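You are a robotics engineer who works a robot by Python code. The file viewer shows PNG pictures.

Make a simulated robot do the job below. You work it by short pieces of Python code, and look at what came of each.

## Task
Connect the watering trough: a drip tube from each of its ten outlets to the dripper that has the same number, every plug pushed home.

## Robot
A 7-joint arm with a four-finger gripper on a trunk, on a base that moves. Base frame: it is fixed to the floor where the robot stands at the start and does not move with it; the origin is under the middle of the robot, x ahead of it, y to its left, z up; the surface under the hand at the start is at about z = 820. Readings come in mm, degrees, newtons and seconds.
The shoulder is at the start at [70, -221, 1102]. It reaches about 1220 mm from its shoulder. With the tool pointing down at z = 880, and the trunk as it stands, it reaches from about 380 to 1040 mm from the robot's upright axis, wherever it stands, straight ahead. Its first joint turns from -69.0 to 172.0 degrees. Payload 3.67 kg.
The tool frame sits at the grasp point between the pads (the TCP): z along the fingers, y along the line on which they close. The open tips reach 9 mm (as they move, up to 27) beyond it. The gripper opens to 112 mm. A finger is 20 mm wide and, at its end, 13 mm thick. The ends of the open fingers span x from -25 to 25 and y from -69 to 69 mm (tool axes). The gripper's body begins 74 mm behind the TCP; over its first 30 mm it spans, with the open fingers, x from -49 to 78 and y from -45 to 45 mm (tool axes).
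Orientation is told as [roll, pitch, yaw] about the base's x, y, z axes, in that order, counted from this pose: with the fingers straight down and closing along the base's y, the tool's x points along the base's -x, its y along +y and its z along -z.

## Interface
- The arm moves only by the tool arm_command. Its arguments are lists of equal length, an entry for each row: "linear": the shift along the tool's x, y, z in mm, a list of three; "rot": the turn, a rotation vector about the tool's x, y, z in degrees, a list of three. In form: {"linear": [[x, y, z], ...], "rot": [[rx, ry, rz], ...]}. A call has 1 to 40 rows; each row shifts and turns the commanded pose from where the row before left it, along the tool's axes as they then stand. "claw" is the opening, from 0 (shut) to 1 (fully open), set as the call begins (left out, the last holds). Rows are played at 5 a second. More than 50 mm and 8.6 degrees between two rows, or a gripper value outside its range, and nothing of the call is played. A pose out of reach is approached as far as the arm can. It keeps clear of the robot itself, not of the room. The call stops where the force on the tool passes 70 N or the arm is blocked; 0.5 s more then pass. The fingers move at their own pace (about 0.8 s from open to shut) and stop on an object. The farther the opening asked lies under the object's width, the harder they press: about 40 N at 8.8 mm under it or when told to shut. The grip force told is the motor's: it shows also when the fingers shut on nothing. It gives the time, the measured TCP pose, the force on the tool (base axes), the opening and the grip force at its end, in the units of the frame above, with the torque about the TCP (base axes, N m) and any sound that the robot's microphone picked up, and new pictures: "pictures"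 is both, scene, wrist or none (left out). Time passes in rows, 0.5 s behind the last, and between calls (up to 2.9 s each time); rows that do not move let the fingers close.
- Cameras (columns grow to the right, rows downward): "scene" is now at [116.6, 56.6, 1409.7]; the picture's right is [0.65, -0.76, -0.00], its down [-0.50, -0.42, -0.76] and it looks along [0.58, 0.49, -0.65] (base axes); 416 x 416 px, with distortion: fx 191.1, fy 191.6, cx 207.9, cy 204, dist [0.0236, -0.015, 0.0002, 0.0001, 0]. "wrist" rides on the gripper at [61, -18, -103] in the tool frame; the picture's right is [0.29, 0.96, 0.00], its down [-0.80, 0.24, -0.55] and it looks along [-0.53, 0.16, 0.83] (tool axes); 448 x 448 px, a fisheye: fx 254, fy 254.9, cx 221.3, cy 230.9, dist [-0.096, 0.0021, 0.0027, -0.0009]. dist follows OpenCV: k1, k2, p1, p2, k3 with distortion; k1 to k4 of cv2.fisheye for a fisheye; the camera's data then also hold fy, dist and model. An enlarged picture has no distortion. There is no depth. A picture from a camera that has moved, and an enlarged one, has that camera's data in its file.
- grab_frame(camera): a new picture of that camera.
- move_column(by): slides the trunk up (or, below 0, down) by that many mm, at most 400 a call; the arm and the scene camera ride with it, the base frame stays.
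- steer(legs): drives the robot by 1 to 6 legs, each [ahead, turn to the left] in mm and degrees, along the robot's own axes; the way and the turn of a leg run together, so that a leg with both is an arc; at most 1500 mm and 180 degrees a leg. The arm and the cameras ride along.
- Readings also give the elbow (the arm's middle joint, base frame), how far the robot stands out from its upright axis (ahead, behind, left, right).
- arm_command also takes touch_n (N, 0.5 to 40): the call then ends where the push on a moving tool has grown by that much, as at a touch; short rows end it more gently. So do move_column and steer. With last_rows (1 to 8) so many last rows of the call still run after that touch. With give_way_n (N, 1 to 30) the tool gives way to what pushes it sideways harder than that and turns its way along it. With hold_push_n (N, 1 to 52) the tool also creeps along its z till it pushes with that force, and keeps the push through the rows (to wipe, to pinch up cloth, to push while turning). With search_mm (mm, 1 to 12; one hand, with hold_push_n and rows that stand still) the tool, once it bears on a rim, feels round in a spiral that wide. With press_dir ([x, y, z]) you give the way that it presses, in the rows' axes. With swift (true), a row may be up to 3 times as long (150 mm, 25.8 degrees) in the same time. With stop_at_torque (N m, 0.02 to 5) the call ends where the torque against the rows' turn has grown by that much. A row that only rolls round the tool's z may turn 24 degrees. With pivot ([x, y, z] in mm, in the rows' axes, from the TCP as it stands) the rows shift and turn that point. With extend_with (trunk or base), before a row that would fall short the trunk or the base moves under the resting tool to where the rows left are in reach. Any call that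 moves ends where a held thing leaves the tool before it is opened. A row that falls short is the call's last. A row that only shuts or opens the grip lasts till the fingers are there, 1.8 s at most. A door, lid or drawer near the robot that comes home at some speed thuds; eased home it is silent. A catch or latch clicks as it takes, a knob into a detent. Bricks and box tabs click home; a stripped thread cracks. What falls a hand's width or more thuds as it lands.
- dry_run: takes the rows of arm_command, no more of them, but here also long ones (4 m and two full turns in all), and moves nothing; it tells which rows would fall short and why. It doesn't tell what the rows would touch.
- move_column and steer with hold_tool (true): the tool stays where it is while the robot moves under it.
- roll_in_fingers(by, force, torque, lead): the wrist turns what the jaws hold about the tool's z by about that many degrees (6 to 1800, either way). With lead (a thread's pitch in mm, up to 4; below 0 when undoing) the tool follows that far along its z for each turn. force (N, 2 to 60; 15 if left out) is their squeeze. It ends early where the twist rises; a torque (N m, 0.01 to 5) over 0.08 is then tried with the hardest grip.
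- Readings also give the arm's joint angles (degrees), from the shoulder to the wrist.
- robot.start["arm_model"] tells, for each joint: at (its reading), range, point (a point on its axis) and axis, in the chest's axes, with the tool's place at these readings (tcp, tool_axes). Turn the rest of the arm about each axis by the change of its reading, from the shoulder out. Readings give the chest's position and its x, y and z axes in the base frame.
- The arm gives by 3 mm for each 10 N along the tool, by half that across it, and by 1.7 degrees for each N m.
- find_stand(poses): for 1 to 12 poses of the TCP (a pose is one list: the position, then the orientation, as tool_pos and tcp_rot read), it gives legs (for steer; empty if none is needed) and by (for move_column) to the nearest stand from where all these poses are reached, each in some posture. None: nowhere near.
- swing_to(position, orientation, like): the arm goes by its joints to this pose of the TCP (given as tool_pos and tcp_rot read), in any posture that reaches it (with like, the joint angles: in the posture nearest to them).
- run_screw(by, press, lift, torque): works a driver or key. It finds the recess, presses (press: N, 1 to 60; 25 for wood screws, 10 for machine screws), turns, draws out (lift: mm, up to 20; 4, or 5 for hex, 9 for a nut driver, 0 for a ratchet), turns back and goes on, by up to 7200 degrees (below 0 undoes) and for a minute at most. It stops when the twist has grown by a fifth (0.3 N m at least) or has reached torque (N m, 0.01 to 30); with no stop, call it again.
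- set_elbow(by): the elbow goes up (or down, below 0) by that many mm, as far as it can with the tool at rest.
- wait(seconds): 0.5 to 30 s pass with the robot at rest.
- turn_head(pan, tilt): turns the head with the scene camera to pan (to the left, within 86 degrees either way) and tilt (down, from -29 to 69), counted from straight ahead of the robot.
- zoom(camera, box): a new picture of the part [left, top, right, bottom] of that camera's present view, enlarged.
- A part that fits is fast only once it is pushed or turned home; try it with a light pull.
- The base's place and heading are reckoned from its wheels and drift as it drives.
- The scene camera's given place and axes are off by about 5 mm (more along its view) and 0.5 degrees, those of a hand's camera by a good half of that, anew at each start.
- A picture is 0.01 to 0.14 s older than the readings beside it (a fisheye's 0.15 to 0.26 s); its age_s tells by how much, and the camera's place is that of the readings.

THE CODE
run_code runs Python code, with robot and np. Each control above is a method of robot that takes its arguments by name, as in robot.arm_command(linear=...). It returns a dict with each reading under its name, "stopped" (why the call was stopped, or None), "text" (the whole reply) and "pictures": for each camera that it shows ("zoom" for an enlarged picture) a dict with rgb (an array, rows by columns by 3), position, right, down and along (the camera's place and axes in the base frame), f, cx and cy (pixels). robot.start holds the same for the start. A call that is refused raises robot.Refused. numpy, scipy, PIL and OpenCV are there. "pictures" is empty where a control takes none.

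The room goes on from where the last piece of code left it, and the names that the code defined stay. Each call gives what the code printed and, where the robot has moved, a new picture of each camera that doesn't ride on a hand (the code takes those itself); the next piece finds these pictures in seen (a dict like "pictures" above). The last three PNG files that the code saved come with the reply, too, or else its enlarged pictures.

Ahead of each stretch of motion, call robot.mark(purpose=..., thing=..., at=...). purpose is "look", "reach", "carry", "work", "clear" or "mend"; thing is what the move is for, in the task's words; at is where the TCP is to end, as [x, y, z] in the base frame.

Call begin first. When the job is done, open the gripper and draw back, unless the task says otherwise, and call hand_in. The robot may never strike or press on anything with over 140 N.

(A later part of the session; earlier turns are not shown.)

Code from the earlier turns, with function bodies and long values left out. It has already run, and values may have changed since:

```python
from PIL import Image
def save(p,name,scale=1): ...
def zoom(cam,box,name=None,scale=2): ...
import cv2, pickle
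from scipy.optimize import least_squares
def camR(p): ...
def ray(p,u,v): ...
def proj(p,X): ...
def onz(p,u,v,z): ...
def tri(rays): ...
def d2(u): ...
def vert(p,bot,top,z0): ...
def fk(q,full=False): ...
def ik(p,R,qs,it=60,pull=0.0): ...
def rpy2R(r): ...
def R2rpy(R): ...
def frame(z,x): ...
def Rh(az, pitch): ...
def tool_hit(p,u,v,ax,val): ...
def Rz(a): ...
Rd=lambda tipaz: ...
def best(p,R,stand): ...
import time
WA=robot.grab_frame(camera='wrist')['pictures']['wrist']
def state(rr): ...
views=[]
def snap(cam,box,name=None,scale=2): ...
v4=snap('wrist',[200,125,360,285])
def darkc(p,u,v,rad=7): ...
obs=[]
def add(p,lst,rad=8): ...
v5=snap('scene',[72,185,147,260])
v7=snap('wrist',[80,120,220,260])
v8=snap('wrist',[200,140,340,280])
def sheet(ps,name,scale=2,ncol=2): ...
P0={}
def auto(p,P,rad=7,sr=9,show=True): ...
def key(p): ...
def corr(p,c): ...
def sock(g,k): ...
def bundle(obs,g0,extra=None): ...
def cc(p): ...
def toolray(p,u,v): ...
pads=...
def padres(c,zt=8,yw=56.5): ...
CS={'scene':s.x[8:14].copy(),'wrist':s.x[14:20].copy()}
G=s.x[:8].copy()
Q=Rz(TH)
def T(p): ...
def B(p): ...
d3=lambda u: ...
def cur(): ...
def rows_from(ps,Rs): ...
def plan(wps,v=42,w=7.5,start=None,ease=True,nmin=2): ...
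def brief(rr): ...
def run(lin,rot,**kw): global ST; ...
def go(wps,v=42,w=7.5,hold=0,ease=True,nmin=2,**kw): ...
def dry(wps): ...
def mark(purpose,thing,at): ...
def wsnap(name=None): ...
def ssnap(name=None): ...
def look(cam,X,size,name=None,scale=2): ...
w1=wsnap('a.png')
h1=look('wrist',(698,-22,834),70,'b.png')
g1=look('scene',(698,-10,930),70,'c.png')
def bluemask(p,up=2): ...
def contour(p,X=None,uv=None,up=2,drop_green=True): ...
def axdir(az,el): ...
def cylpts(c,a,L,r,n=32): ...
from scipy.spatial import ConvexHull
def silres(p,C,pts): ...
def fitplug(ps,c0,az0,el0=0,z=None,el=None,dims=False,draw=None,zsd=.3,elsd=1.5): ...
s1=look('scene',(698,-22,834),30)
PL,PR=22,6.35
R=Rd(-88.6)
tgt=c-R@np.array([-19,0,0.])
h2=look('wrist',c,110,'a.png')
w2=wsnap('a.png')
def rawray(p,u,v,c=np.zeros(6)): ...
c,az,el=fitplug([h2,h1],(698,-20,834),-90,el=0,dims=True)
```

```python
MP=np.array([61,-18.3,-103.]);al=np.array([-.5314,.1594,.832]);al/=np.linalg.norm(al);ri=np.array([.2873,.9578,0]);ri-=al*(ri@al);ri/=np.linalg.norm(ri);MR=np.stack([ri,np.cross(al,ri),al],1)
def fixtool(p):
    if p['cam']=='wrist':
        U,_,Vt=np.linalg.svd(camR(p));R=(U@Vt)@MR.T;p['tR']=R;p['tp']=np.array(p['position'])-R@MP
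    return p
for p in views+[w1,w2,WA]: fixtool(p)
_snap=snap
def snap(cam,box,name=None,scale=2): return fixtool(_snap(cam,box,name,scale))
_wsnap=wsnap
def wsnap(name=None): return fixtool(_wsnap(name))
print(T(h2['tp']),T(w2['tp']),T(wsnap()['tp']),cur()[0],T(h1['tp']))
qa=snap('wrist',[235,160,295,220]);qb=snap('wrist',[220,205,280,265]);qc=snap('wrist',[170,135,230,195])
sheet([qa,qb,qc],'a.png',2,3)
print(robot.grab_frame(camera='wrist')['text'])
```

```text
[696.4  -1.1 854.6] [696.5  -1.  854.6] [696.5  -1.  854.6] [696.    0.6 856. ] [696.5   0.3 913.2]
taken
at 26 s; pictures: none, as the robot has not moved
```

View /workdir/runs/start0/a.png

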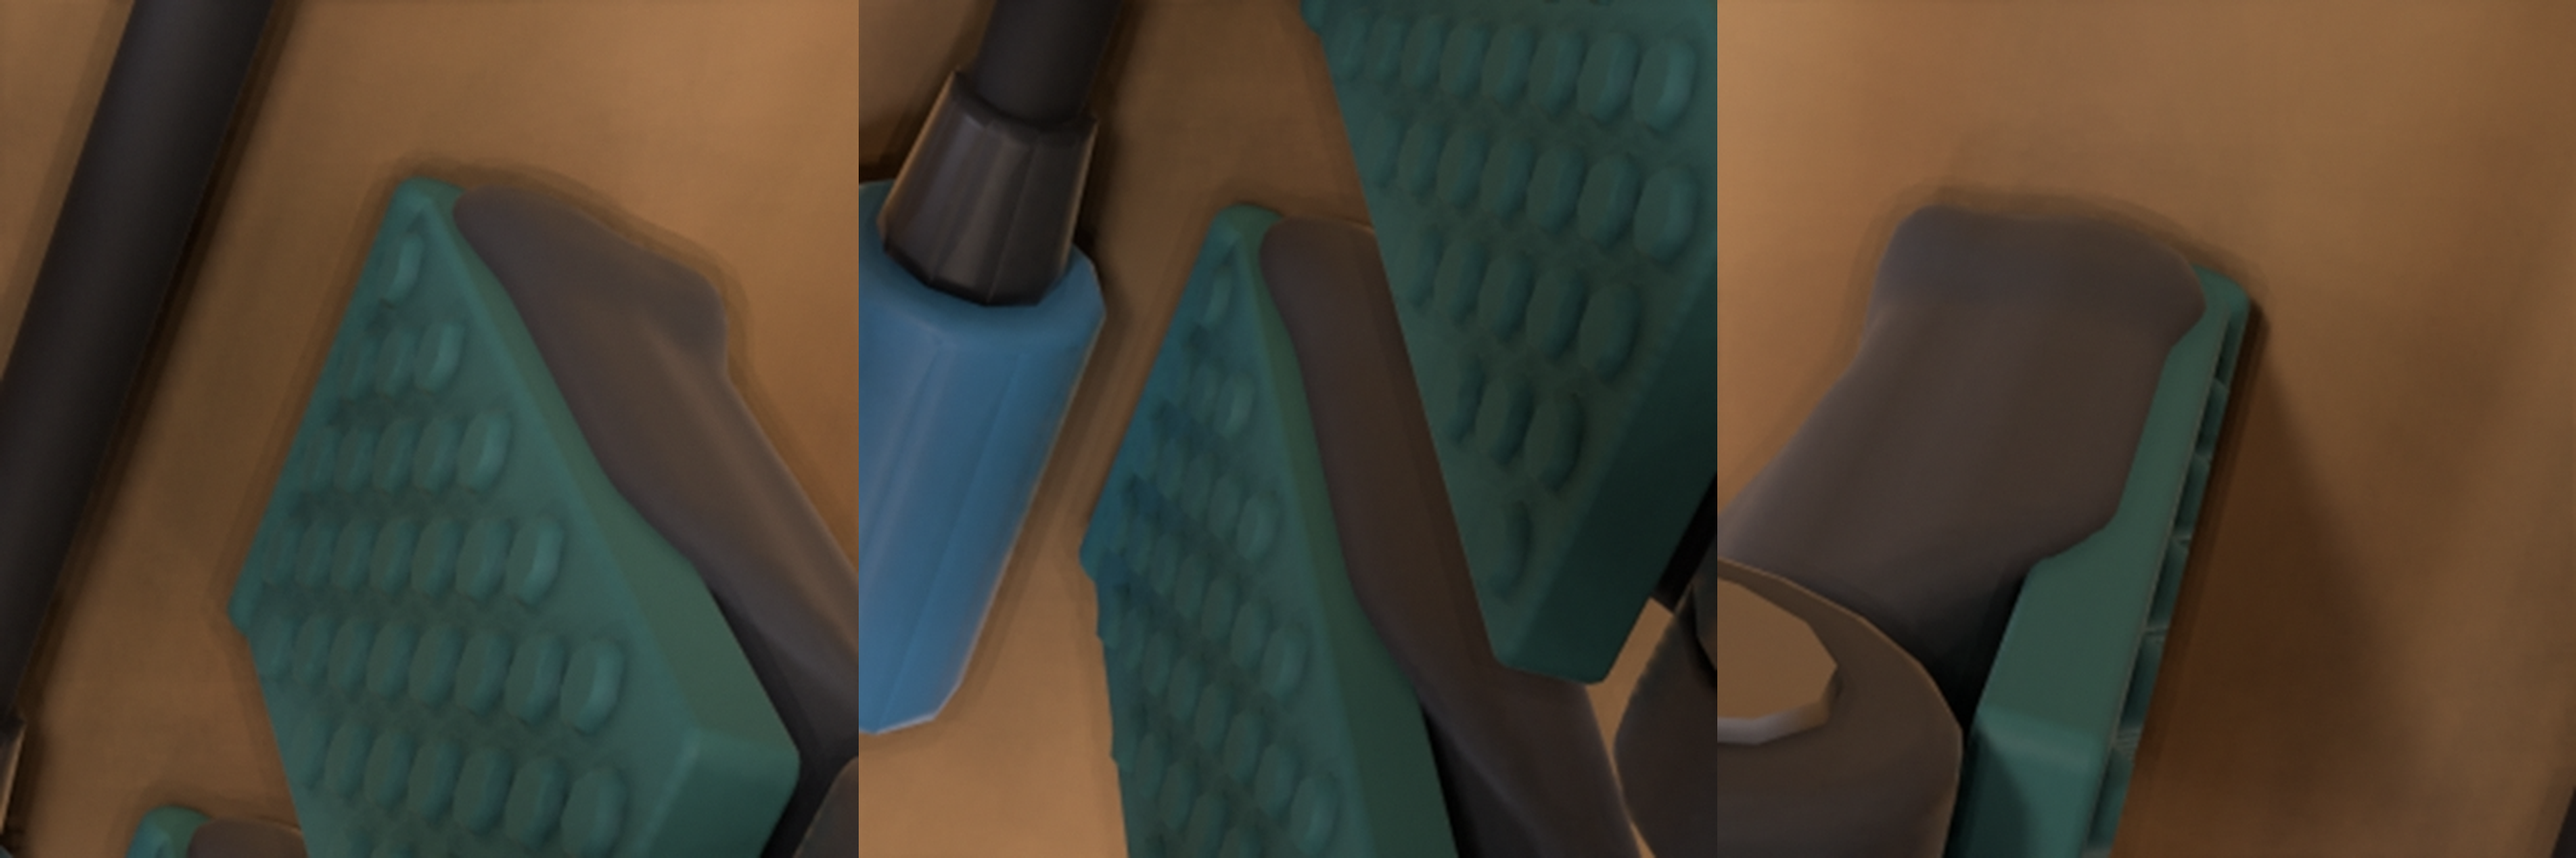

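```python
pads2=[(p,u,v,x,sy,0) for p,u,v,x,sy in pads]+[(qa,432,202,24,1,1),(qa,254,637,6,1,1),(qb,386,229,-6,1,1),(qb,244,579,-24,1,1),(qc,540,313,24,-1,1)]
def padres2(c,z0,z1,e=0.7,y0=56.7,y1=15.6):
    out=[]
    for p,u,v,x,sy,stt in pads2:
        xx=np.sign(x)*(25-e if abs(x)>10 else 5+e)
        out.append(proj(corr(p,c),p['tp']+p['tR']@np.array([xx,sy*(y1 if stt else y0),z1 if stt else z0]))[0]-[d2(u),d2(v)])
    return np.array(out)
f=lambda x: np.r_[padres2(x[:6],*x[6:11]).ravel()/2,x[:3]/3,(x[3:6]-[.23,-.05,.04])/.15,(x[6]-8)/2,(x[7]-25.5)/2,(x[8]-.7)/.5,(x[9]-56.7)/.5,(x[10]-15.6)/.5]
sp=least_squares(f,np.r_[np.zeros(6),8,25.5,.7,56.7,15.6]);print(sp.x.round(2).tolist(),np.sqrt(np.mean(padres2(sp.x[:6],*sp.x[6:11])**2)),np.sqrt(np.diag(np.linalg.inv(sp.jac.T@sp.jac))).round(2).tolist())
CS['wrist']=sp.x[:6].copy()
for k,(p,u,v,xv) in {'pinL':(w1,191,654,27),'pinR':(w1,754,708,27),'kneeL':(w1,318,359,26),'kneeR':(w1,629,443,26),'open kneeL':(WA,68,360,26),'open kneeR':(WA,803,547,26)}.items():
    o,d=toolray(p,d2(u),d2(v));print(k,o+d*(xv-o[0])/d[0])
def intool(p,c): return p['tR'].T@(B(c)-p['tp'])
for pl,pr in ((22,6.35),(21,6.1)):
    PL,PR=pl,pr
    c,az,el=fitplug([h2],(698,-20,834),-90,el=0);print(intool(h2,c))
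    c,az,el=fitplug([h1],(698,-20,834),-90,el=0)
hb=look('wrist',(603.7,12.8,834),60);hc=look('wrist',(627.9,39.7,834),60)
fitplug([hb],(603.7,12.8,834),-90,el=0);fitplug([hc],(627.9,39.7,834),-55,el=0)
```

```text
[-0.32, -2.21, 4.93, 0.24, -0.04, 0.18, 6.64, 24.49, 0.47, 57.03, 15.77] 0.8636956321501001 [0.33, 0.77, 1.13, 0.13, 0.13, 0.06, 1.28, 1.29, 0.06, 0.19, 0.1]
pinL [ 27.  -28.1 -79.6]
pinR [ 27.   27.5 -79.4]
kneeL [ 26.  -29.4 -22.7]
kneeR [ 26.   27.7 -22. ]
open kneeL [ 26.  -69.2 -41.3]
open kneeR [ 26.   68.7 -42.2]
plug [701.8 -24.8 828.2] az,el [-90.1   3.1]  off [-0.  0.] med [0.33]
[-23.9   4.8  26.4]
plug [701.5 -20.6 830.3] az,el [-88.2  -3.3]  off [-0.  0.] med [0.19]
plug [700.8 -21.5 833.1] az,el [-90.2   3.3]  off [-0.  0.] med [0.35]
[-20.6   3.8  21.5]
plug [700.5 -17.3 837.6] az,el [-88.3  -2.4]  off [0. 0.] med [0.17]
plug [605.   12.3 833.3] az,el [-91.4  -2.7]  off [ 0. -0.] med [0.24]
plug [628.8  40.8 838.3] az,el [-49.5   0.4]  off [ 0. -0.] med [0.26]
at 26 s; pictures: 074_zoom.png, 076_zoom.png
```

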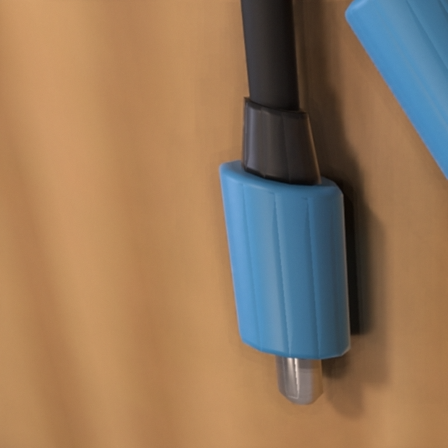

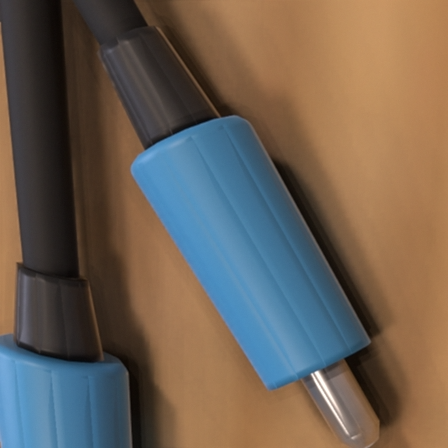

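```python
mark('reach','drip tube 1, outlet plug',cur()[0]+[3,0,0])
run([[0,3,-0.2]]+[[0,0,0]]*3,[[0,0,0]]*4,claw=0.03)
p0,R0_=cur()
mark('carry','drip tube 1',(690,60,960))
go([(p0+[0,3,30],None),((690,60,960),Rh(91,75))],v=30,hold=1)
w3=wsnap('a.png');h3=snap('wrist',[170,185,280,295],'b.png');g3=snap('scene',[230,140,350,260],'c.png')
```

```text
t=27.2 pos=[699.7  -0.3 854.3] z=[-0.0, 0.0, -1.0] F=[-0.7  0.8  0.4] w=12.9 gf=28.3 q=[125, 33, -18, 79, -4, -40, 56] stop=None
    ['mean force: [-0.21, -0.12, 0.2]', "joints allow a turn about the tool's z of: [150.0, -260.0]"]
t=29.0 pos=[690.6  59.5 961.3] z=[-0.01, 0.26, -0.96] F=[-0.1 -0.7 -0.5] w=12.9 gf=29.2 q=[137, 36, -17, 82, 0, -54, 54] stop=None
    ["joints allow a turn about the tool's z of: [150.0, -260.0]"]
at 29 s; pictures: scene, a.png, b.png, c.png
```

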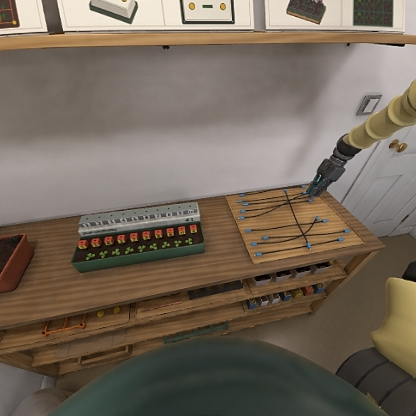

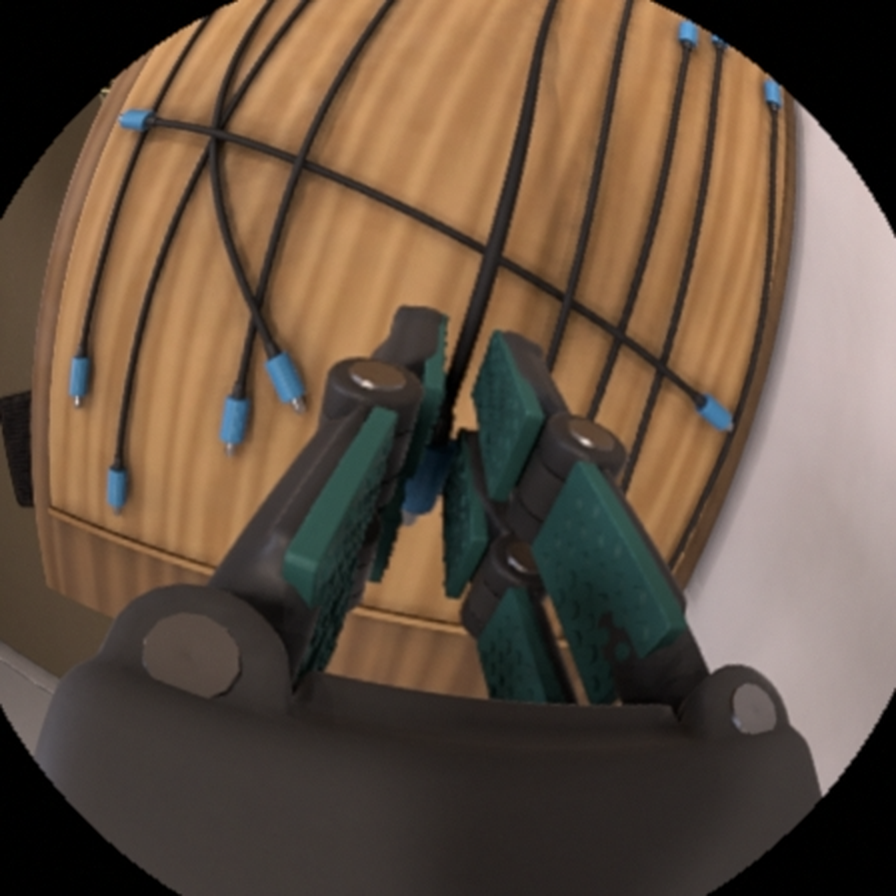

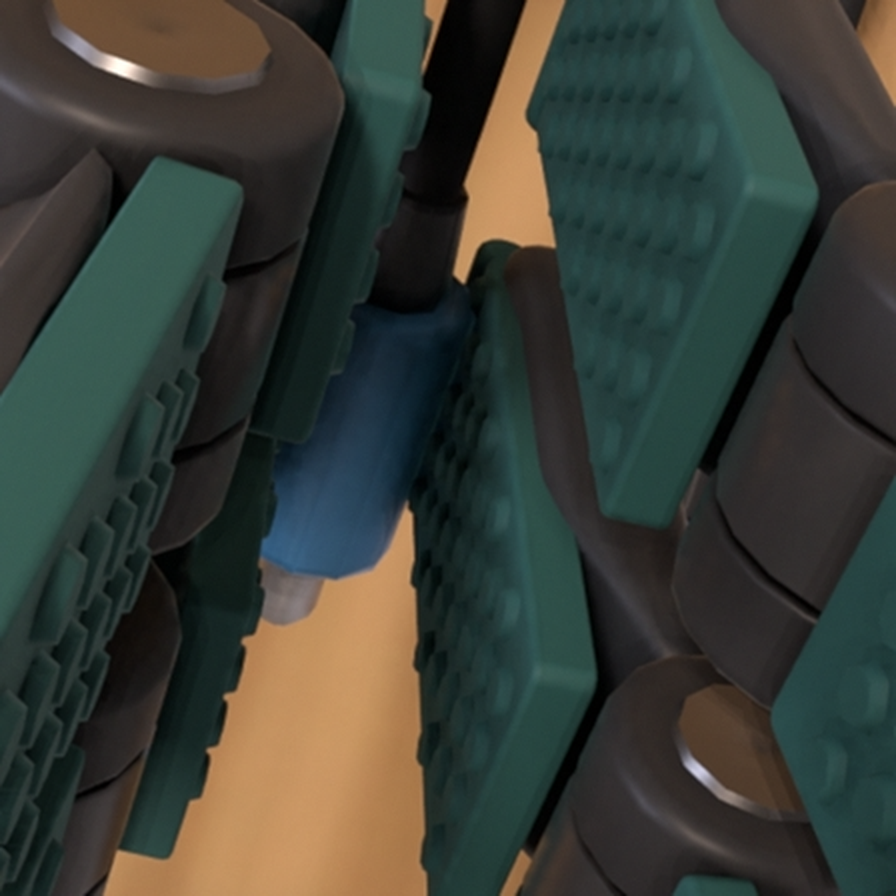

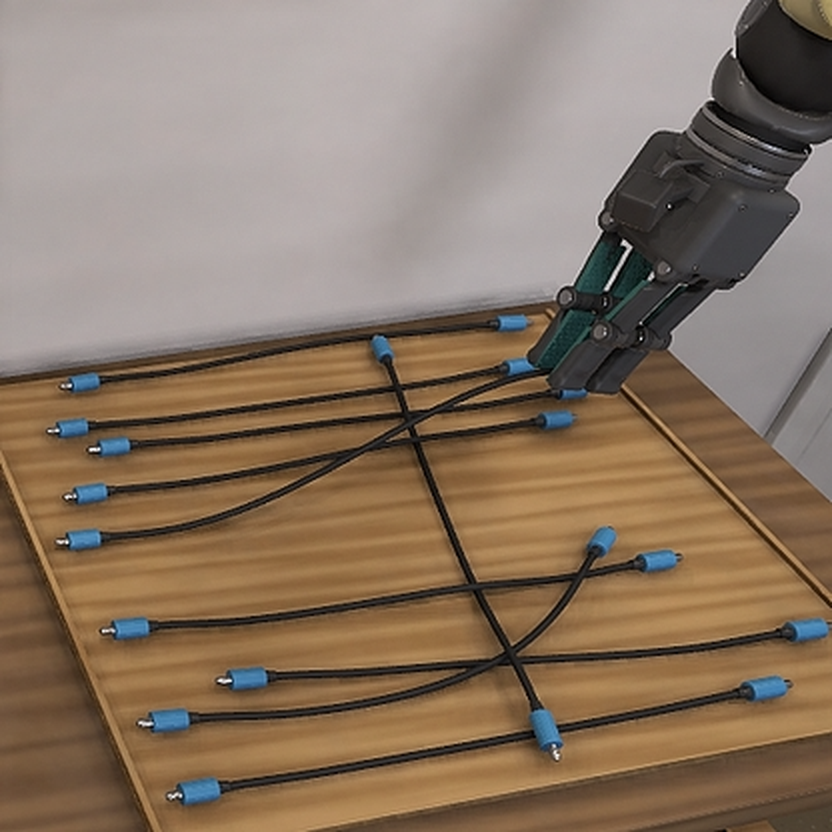

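```python
def TP(p): return T(p['tp']),Q.T@p['tR']
def fithand(p,x0=(-19.5,19.5,0),draw=None,free_y=False,zprior=None):
    tp,tR=TP(p)
    def pose(x): return tp+tR@np.array([x[0],x[3],x[1]]),tR@np.array([-np.cos(np.radians(x[2])),np.sin(np.radians(x[4])),np.sin(np.radians(x[2]))])
    xx=np.r_[x0,0,0];C=contour(p,pose(xx)[0])
    def res(x):
        c,a=pose(x);return np.r_[silres(p,C,cylpts(c,a/np.linalg.norm(a),PL,PR))/.6*np.sqrt(30/len(C)),x[3]/.3,x[4]/.7,x[2]/6,(x[1]-(zprior or x0[1]))/(1 if zprior else 5)]
    s=least_squares(res,xx,loss='cauchy',f_scale=1);c,a=pose(s.x);pts=cylpts(c,a,PL,PR)
    print('in hand x,z,pitch,y,yaw',s.x,'med',np.median(np.abs(silres(p,C,pts))).round(2),len(C))
    if draw:
        im=cv2.resize(p['rgb'],None,fx=2,fy=2,interpolation=cv2.INTER_CUBIC);uv=proj(cc(p),B(pts))*2+.5
        cv2.polylines(im,[np.round(uv[ConvexHull(uv).vertices]*8).astype(np.int32)],True,(255,0,0),1,cv2.LINE_AA,3)
        for q in C: cv2.circle(im,tuple(np.round(q*2+.5).astype(int)),1,(255,255,0),-1)
        uv=proj(cc(p),B(cylpts(c+a*(PL/2+4),a,8,2.6)))*2+.5;cv2.polylines(im,[np.round(uv[ConvexHull(uv).vertices]*8).astype(np.int32)],True,(0,255,255),1,cv2.LINE_AA,3)
        Image.fromarray(im).save(draw)
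    return s.x
PL,PR=21.5,6.3
hh=snap('wrist',[185,205,245,265]);ih=fithand(hh,draw='a.png')
mark('carry','drip tube 1',(560,620,1150))
go([((670,170,1100),Rh(92,45)),((560,620,1150),Rh(90,3))],v=42,hold=2)
w4=wsnap('b.png');g4=snap('scene',[100,80,300,280],'c.png')
```

```text
in hand x,z,pitch,y,yaw [-24.5  26.2   6.8   0.9   1.3] med 0.69 184
t=33.7 pos=[ 560.9  622.9 1145.2] z=[0.01, 1.0, -0.06] F=[-0.1 -0.4 -0.4] w=12.9 gf=28.9 q=[135, 50, 28, 125, 50, -43, 40] stop=None
    ['mean force: [0.05, 0.15, -0.31]', "joints allow a turn about the tool's z of: [150.0, -300.0]"]
at 34 s; pictures: scene, a.png, b.png, c.png
```

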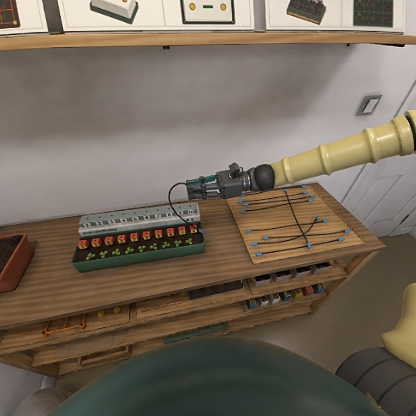

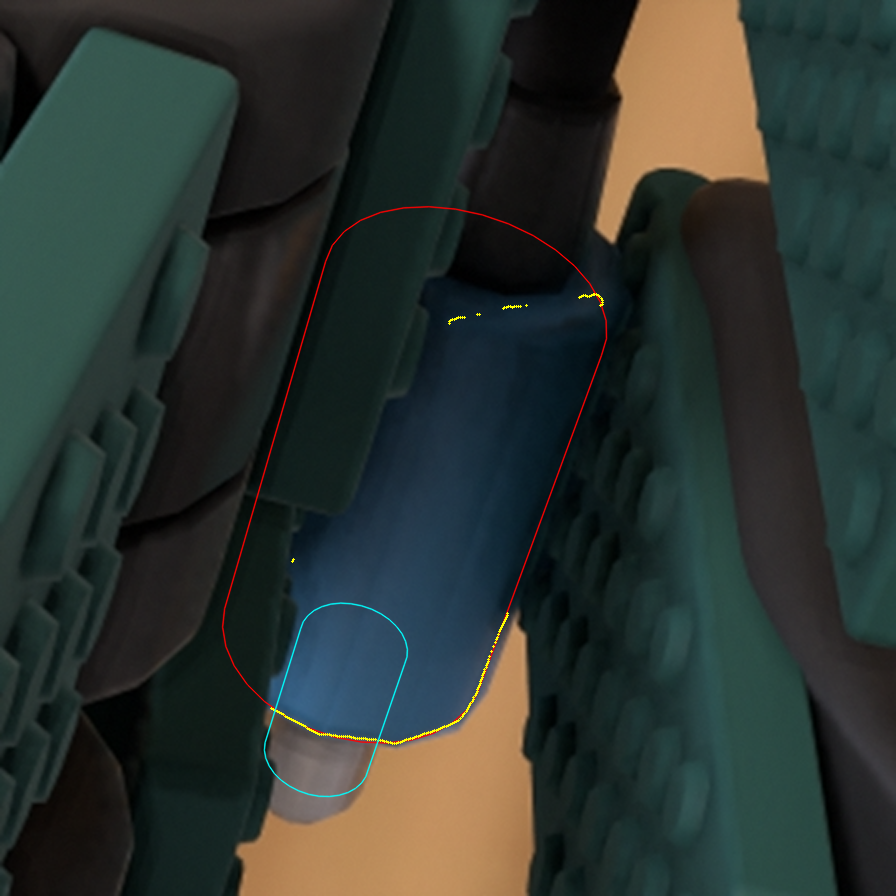

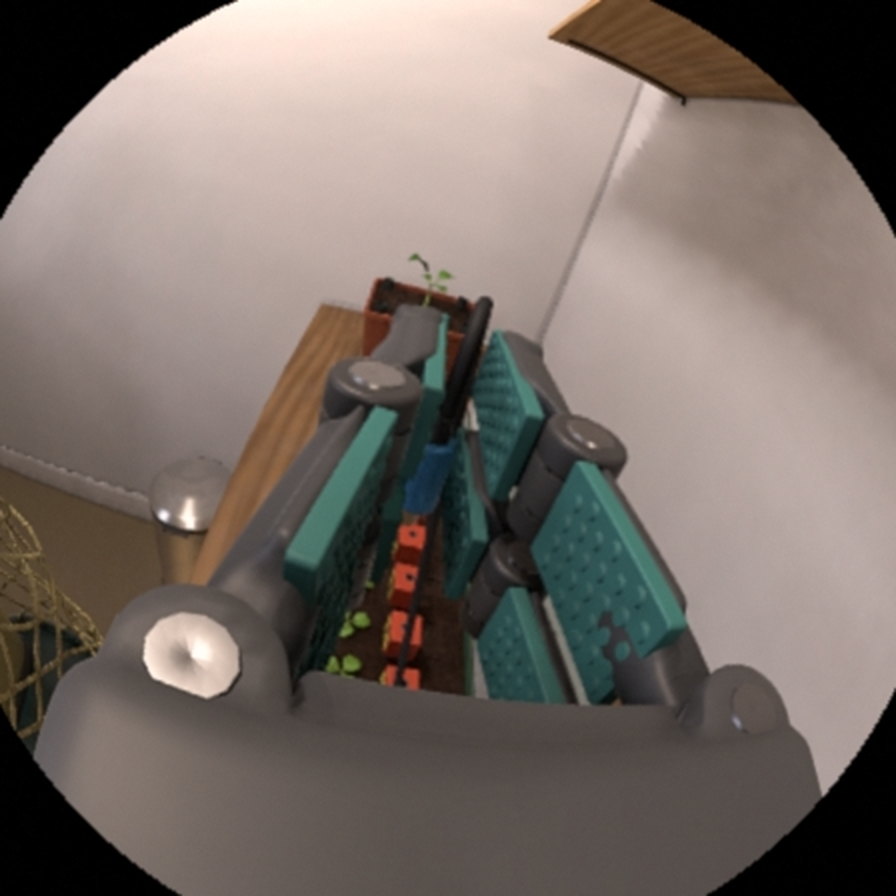

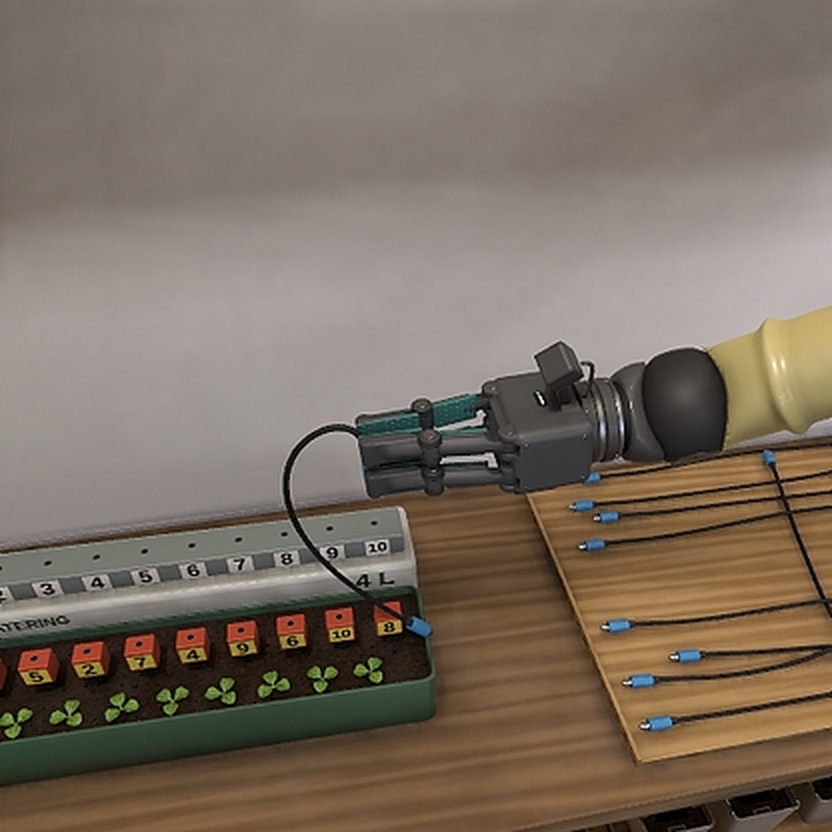

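```python
g5=snap('scene',[160,195,220,255]);g6=snap('scene',[170,168,210,208]);hh2=snap('wrist',[185,205,245,265])
sheet([g5,g6,hh2],'a.png',1.8,3)
ih=fithand(hh2,draw='b.png')
time.sleep(0.5);g7=snap('scene',[160,195,220,255],'c.png')
```

```text
in hand x,z,pitch,y,yaw [-18.3  19.3   0.1  -0.4  -0.5] med 0.4 153
at 34 s; pictures: b.png, c.png
```

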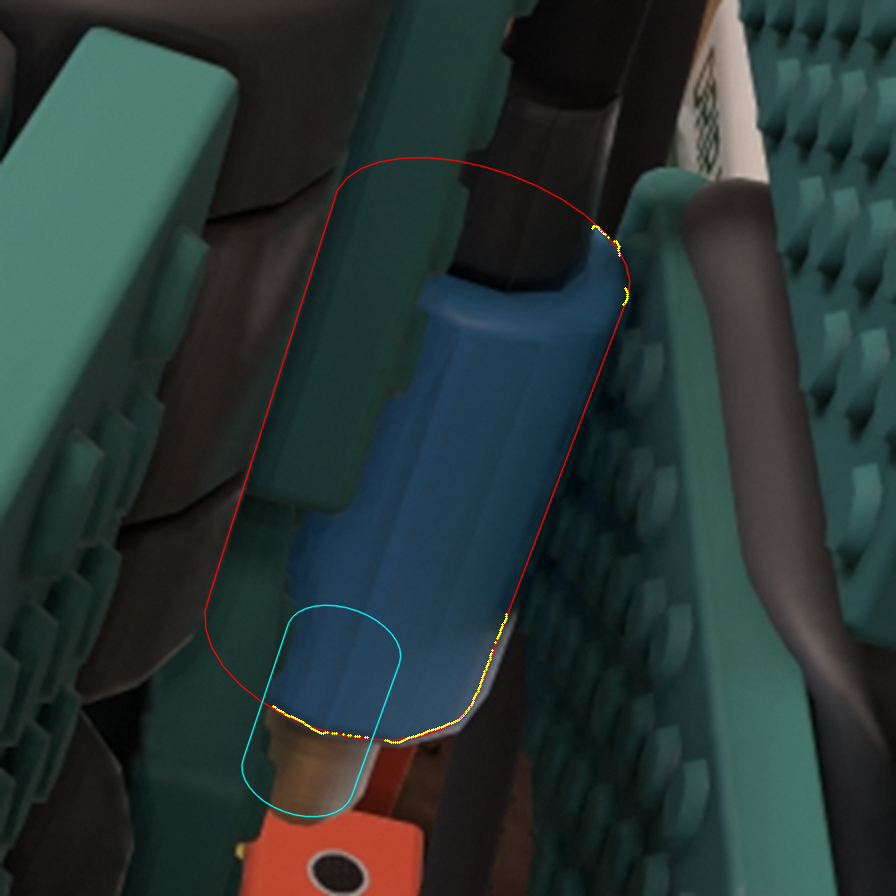

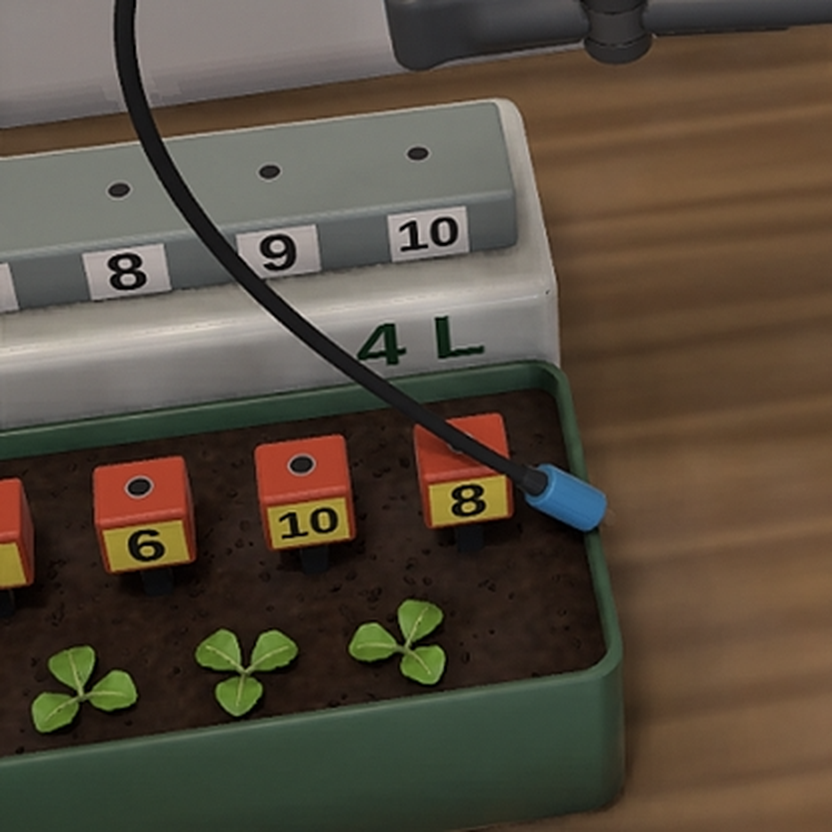

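```python
s=bundle(obs,G,extra=lambda x: (x[14:20]-sp.x[:6])/[.3,.6,.8,.1,.1,.06])
CS={'scene':s.x[8:14].copy(),'wrist':s.x[14:20].copy()};G=s.x[:8].copy()
SK={k:T(sock(G,k)) for k in P0}
print({k:SK[k] for k in ('o1','o10','d1','d10')})
def over(k,R,ih,h): # TCP so that the plug's shoulder is h above socket k
    a=np.array([-np.cos(np.radians(ih[2])),0,np.sin(np.radians(ih[2]))]);sh=np.array([ih[0],0,ih[1]])+a*PL/2
    return SK[k]+[0,0,h]-R@sh
ih=np.array([-18.3,19.3,0])
R=Rh(45,0);hv=over('o1',R,ih,30)
mark('carry','drip tube 1 to outlet 1',over('o1',R,ih,0))
go([((500,720,1185),Rh(90,0)),((452,930,1130),None),((452,965,1055),None),((560,990,1030),Rh(75,0)),(hv+[-25,-5,15],Rh(50,0)),(hv,R)],v=32,hold=2)
w5=wsnap();h5=snap('wrist',[165,215,255,305],'b.png');g5=snap('scene',[30,140,190,300],'c.png');save(w5,'a.png',2)
```

```text
g [ 459.07 1179.78   12.67   46.13  102.77  945.81  925.69   -0.01] 
 sd [0.99 0.9  0.07 0.09 0.23 1.06 1.06 0.05] 
scene [-0.66 -2.13 -0.7  -0.37 -0.18 -0.11] [0.55 1.   0.9  0.07 0.06 0.05] 
wrist [-0.39 -2.04  4.89  0.25 -0.08  0.13] [0.29 0.58 0.78 0.07 0.06 0.05] 
rms px 0.1142277980883783
{'o1': array([ 704.5, 1051.8,  945.8]), 'o10': array([705.4, 636.6, 945.8]), 'd1': array([ 601.8, 1051.6,  925.7]), 'd10': array([602.6, 636.4, 925.7])}
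t=38.7 pos=[ 689.5 1038.6 1007.4] z=[0.71, 0.71, 0.0] F=[ 0.1 -0.3 -0.4] w=12.9 gf=29.1 q=[103, 1, 53, 103, 161, -61, -45] stop=None
    ['mean force: [0.13, 0.38, -0.35]', "joints allow a turn about the tool's z of: [290.0, -140.0]"]
at 39 s; pictures: scene, b.png, c.png, a.png
```

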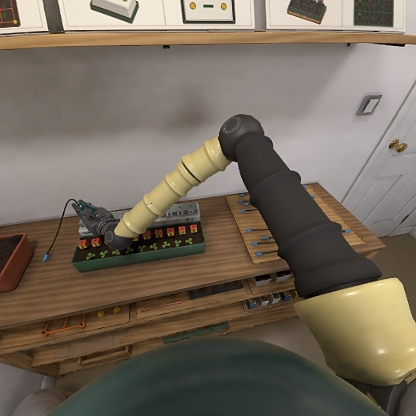

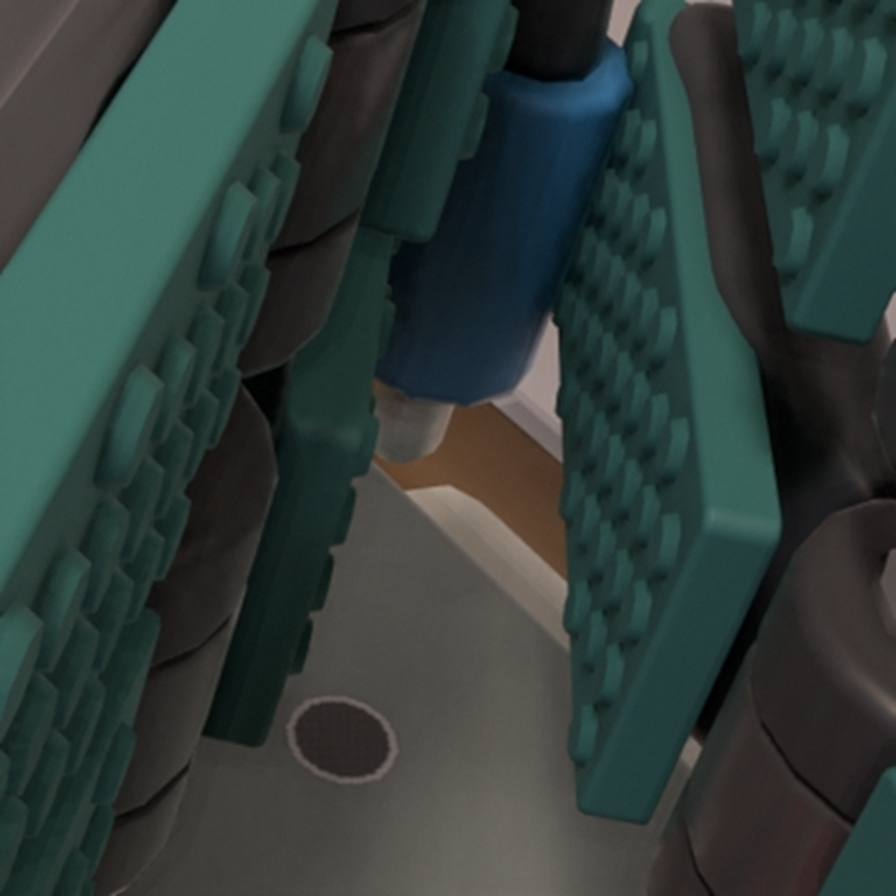

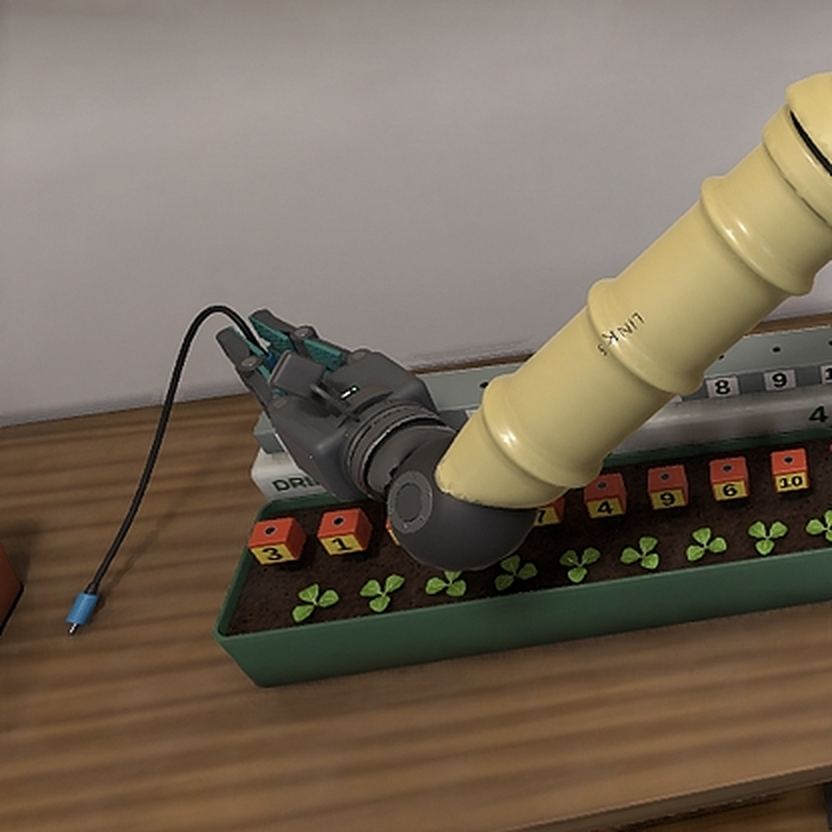

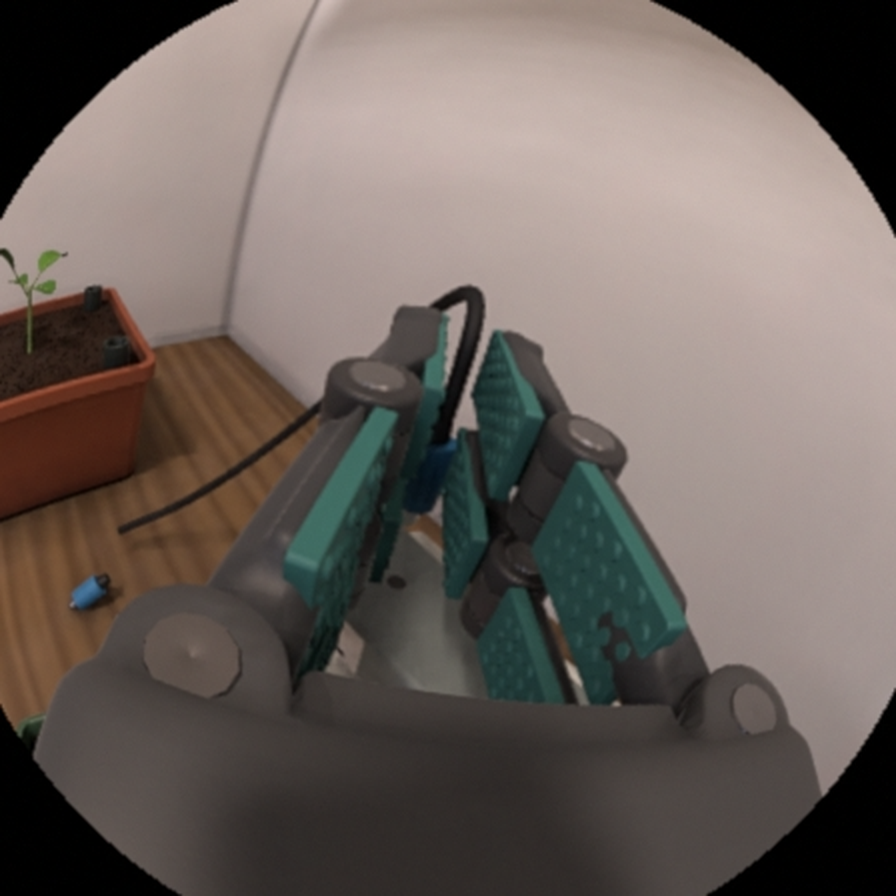

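```python
from scipy.ndimage import map_coordinates
def hole(p,k,ih=None,draw=None):
    # fit the socket's light ring as a level circle; gives its centre on the plane of the known height
    X=SK[k].copy();g=cv2.GaussianBlur(p['rgb'].astype(np.float32).mean(2),(0,0),.7);q=cc(p);t=np.linspace(0,2*np.pi,60,endpoint=False);ring=np.c_[np.cos(t),np.sin(t),0*t]
    def samp(c,r):
        uv=proj(q,B(c+ring*r));return map_coordinates(g,[uv[:,1],uv[:,0]],order=1,mode='nearest')
    def score(x):
        c=X+[x[0],x[1],0];d=samp(c,x[2]+.3)-samp(c,x[2]-.5);return -np.sum(np.sort(np.clip(d,0,40))[15:])
    cand=sorted((score((a,b,r)),a,b,r) for a in np.arange(-6,6.1,.4) for b in np.arange(-6,6.1,.4) for r in (3.0,3.4))[:4]
    from scipy.optimize import minimize
    best=min((minimize(score,c[1:],method='Nelder-Mead',options=dict(xatol=.01,fatol=.1,initial_simplex=np.array(c[1:])+np.vstack([np.zeros(3),np.eye(3)*.25]))) for c in cand),key=lambda r:r.fun)
    c=X+[best.x[0],best.x[1],0]
    # refine on the ring's ridge
    rr=np.linspace(best.x[2]-.6,best.x[2]+1,33);Pf=np.array([samp(c,r) for r in rr]);j=Pf.argmax(0);ok=(j>2)&(j<30)&(Pf.max(0)-Pf[0]>15)
    rad=best.x[2]
    if ok.sum()>20:
        pts=c[:2]+ring[ok,:2]*rr[j[ok],None];f=least_squares(lambda y:np.linalg.norm(pts-y[:2],axis=1)-y[2],np.r_[c[:2],rad],loss='cauchy',f_scale=.05);c=np.r_[f.x[:2],c[2]];rad=f.x[2]
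    print('hole',k,'off',(c-X)[:2].round(2).tolist(),'r',round(rad,2),'n',ok.sum(),'score',round(-best.fun),'in tool',intool(p,c))
    if draw:
        im=cv2.resize(p['rgb'],None,fx=2,fy=2,interpolation=cv2.INTER_CUBIC);uv=proj(q,B(c+ring*rad))*2+.5
        for a in uv[::3]: cv2.circle(im,tuple(np.round(a).astype(int)),1,(255,0,0),-1)
        Image.fromarray(im).save(draw)
    return c,rad
h5=snap('wrist',[170,265,230,325]);c5,rad=hole(h5,'o1',draw='a.png')
hh=snap('wrist',[185,205,245,265]);ih=fithand(hh)
print(TP(h5)[0])
g5=snap('scene',[20,170,140,290],'c.png');w5=wsnap('b.png')
```

```text
hole o1 off [-3.5, -0.42] r 3.54 n 60 score 1800 in tool [-60.7   1.   15.5]
in hand x,z,pitch,y,yaw [-19.4  20.5   0.1  -0.2  -1.6] med 0.8 243
[ 689.5 1040.7 1006.5]
at 39 s; pictures: a.png, c.png, b.png
```

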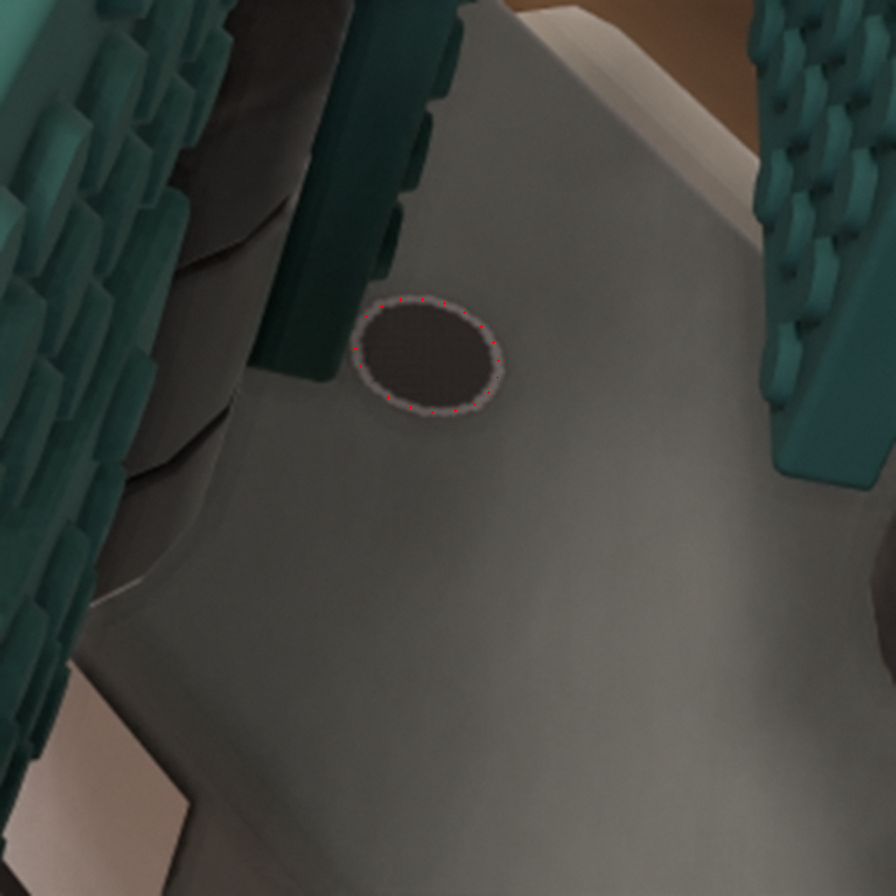

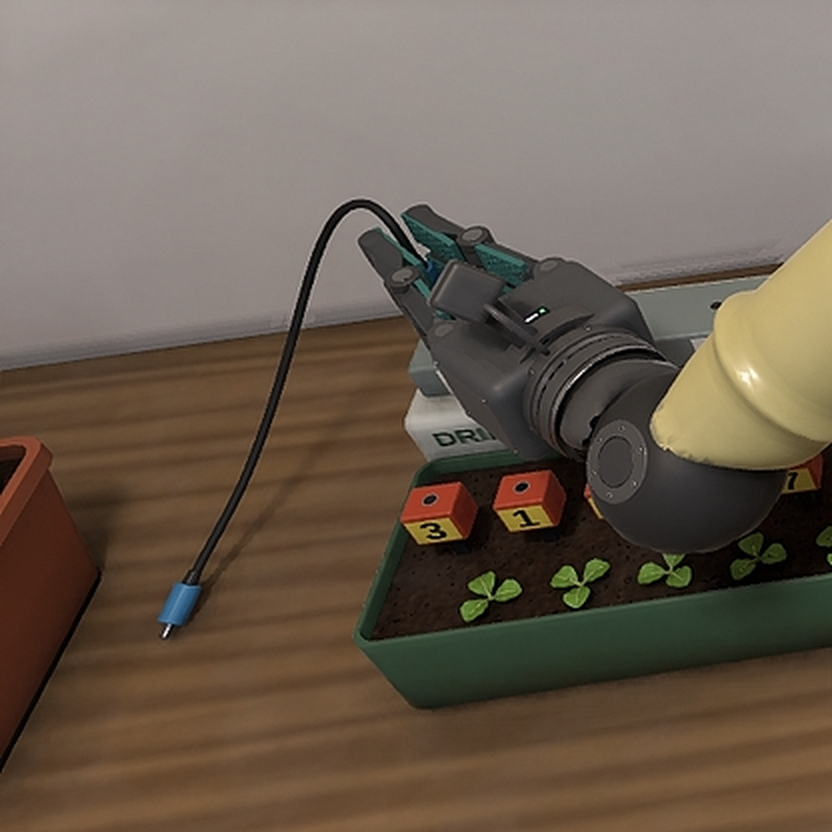

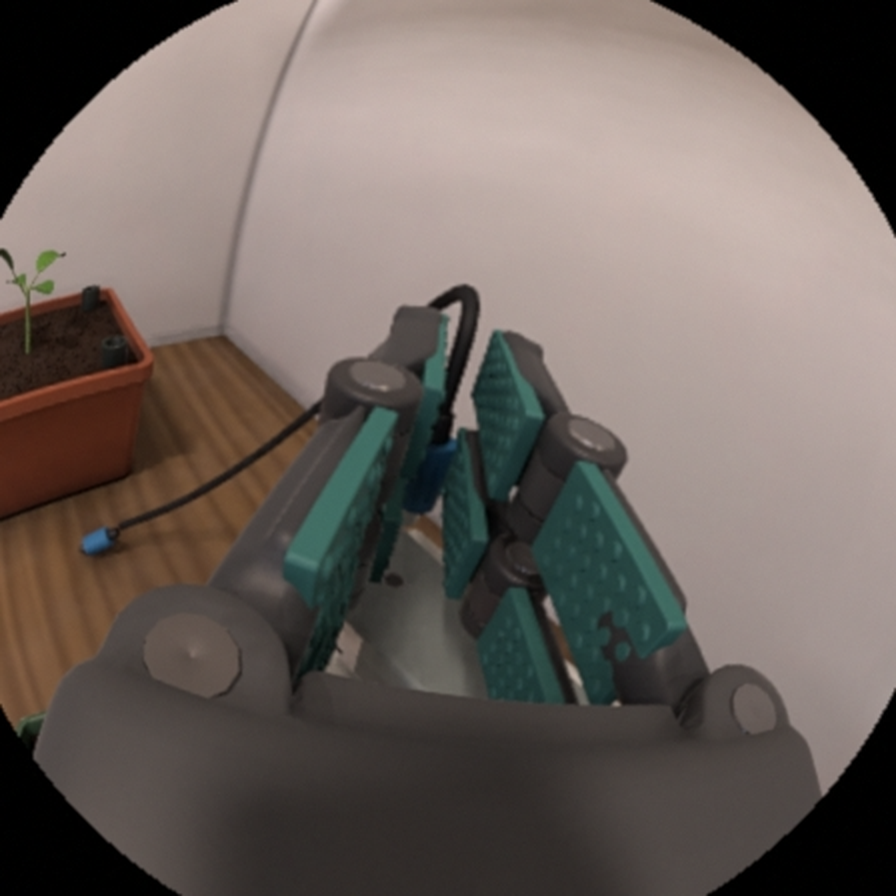

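```python
for p,ks in ((v8,('o1','o2','o3','d1','d2','d3')),(v4,('o3','o4','d3','d4'))):
    for k in ks: hole(p,k)
u,v=proj(cc(h5),B(c5))[0]
obs2=obs+[(h5,'o1',u,v)]
def bundle(obs,g0,extra=None,sig=[.7,.7,.7,.08,.08,.08]):
    ks=sorted({key(p) for p,*_ in obs});n=len(ks)
    def res(x):
        g=x[:8];cs={'scene':x[8:14],'wrist':x[14:20]};e=x[20:].reshape(n,6);out=[];cache={}
        for p,k,u,v in obs:
            if id(p) not in cache: cache[id(p)]=corr(p,cs[p['cam']]+e[ks.index(key(p))])
            out+=list((proj(cache[id(p)],sock(g,k))[0]-[u,v])/.25)
        out+=list(x[8:14]/[4,4,7,.4,.4,.4])+list(x[14:20]/[3,3,5,.25,.25,.25])+list((e/sig).ravel())+[g[7]/.3]
        if extra: out+=list(extra(x))
        return np.array(out)
    s=least_squares(res,np.r_[g0,np.zeros(12+6*n)])
    C=np.linalg.inv(s.jac.T@s.jac);sd=np.sqrt(np.diag(C))
    with np.printoptions(precision=2):
        print('g',s.x[:8],'\n sd',sd[:8],'\nscene',s.x[8:14],sd[8:14],'\nwrist',s.x[14:20],sd[14:20],'\nrms px',np.sqrt(np.mean(s.fun[:2*len(obs)]**2))*.25,'cost',s.cost);print(s.x[20:].reshape(n,6))
    return s
padpr=lambda x: (x[14:20]-sp.x[:6])/[.4,.8,1.1,.13,.13,.06]
s=bundle(obs2,G,extra=padpr);print(T(sock(s.x[:8],'o1')))
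sd1=snap('scene',[62,225,112,255]);print({k:v for k,v in sd1.items() if k in('position','f')},v5['position'])
hole(sd1,'d1');hole(sd1,'d2');hole(v5,'d1');hole(v5,'d2')
```

```text
hole o1 off [0.0, 1.2] r 3.25 n 8 score 1800 in tool [-137.8  200.4  277.2]
hole o2 off [0.0, 1.2] r 3.0 n 0 score 1800 in tool [-136.5  154.3  277.2]
hole o3 off [-0.04, 1.08] r 3.21 n 7 score 1800 in tool [-135.1  108.1  277.1]
hole d1 off [-0.35, 0.77] r 3.78 n 28 score 1800 in tool [-34.8 203.  297.4]
hole d2 off [-0.28, 0.82] r 3.72 n 26 score 1800 in tool [-33.5 157.  297.4]
hole d3 off [-0.21, 0.85] r 3.75 n 27 score 1800 in tool [-32.2 110.9 297.3]
hole o3 off [-0.11, -0.73] r 3.16 n 4 score 1771 in tool [-135.   107.2  177. ]
hole o4 off [-0.12, -0.65] r 3.09 n 6 score 1240 in tool [-133.7   61.1  176.9]
hole d3 off [-0.23, -0.8] r 3.65 n 35 score 1800 in tool [-32.2 110.1 197.2]
hole d4 off [-0.21, -0.72] r 3.68 n 35 score 1800 in tool [-30.9  64.1 197.1]
g [ 457.46 1179.5    12.72   46.05  102.58  945.62  925.55    0.03] 
 sd [1.13 1.15 0.07 0.14 0.35 1.54 1.57 0.05] 
scene [-1.16 -1.53 -0.24 -0.39 -0.19 -0.14] [0.89 1.27 1.44 0.1  0.08 0.08] 
wrist [-0.1  -2.64  5.01  0.29 -0.02  0.13] [0.33 0.51 1.02 0.08 0.07 0.05] 
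rms px 0.10925305187975429 cost 19.785178949077658
[[-0.13 -0.01  0.28 -0.    0.    0.  ]
 [ 0.1  -0.04 -0.28 -0.01 -0.01 -0.01]
 [ 0.36 -0.08 -0.27 -0.    0.06 -0.05]
 [-0.21 -0.28  0.33  0.05 -0.07 -0.02]
 [ 0.51 -0.12  0.08  0.01  0.02 -0.  ]]
[ 702.9 1051.9  945.6]
{'position': array([ -54.2,  671.2, 1507.1]), 'f': 1611.4} [ -54.3  671.  1506.5]
hole d1 off [-0.32, -0.41] r 3.71 n 40 score 1800 in tool [-82.2 -70.5 -53.7]
hole d2 off [-0.3, -0.39] r 3.71 n 37 score 1800 in tool [-81.8 -37.7 -86.1]
hole d1 off [0.02, -0.2] r 3.66 n 25 score 1800 in tool [-36.5 205.1 296.7]
hole d2 off [0.07, -0.03] r 3.65 n 28 score 1800 in tool [-35.2 159.2 296.7]
at 39 s; pictures: 101_zoom.png
```

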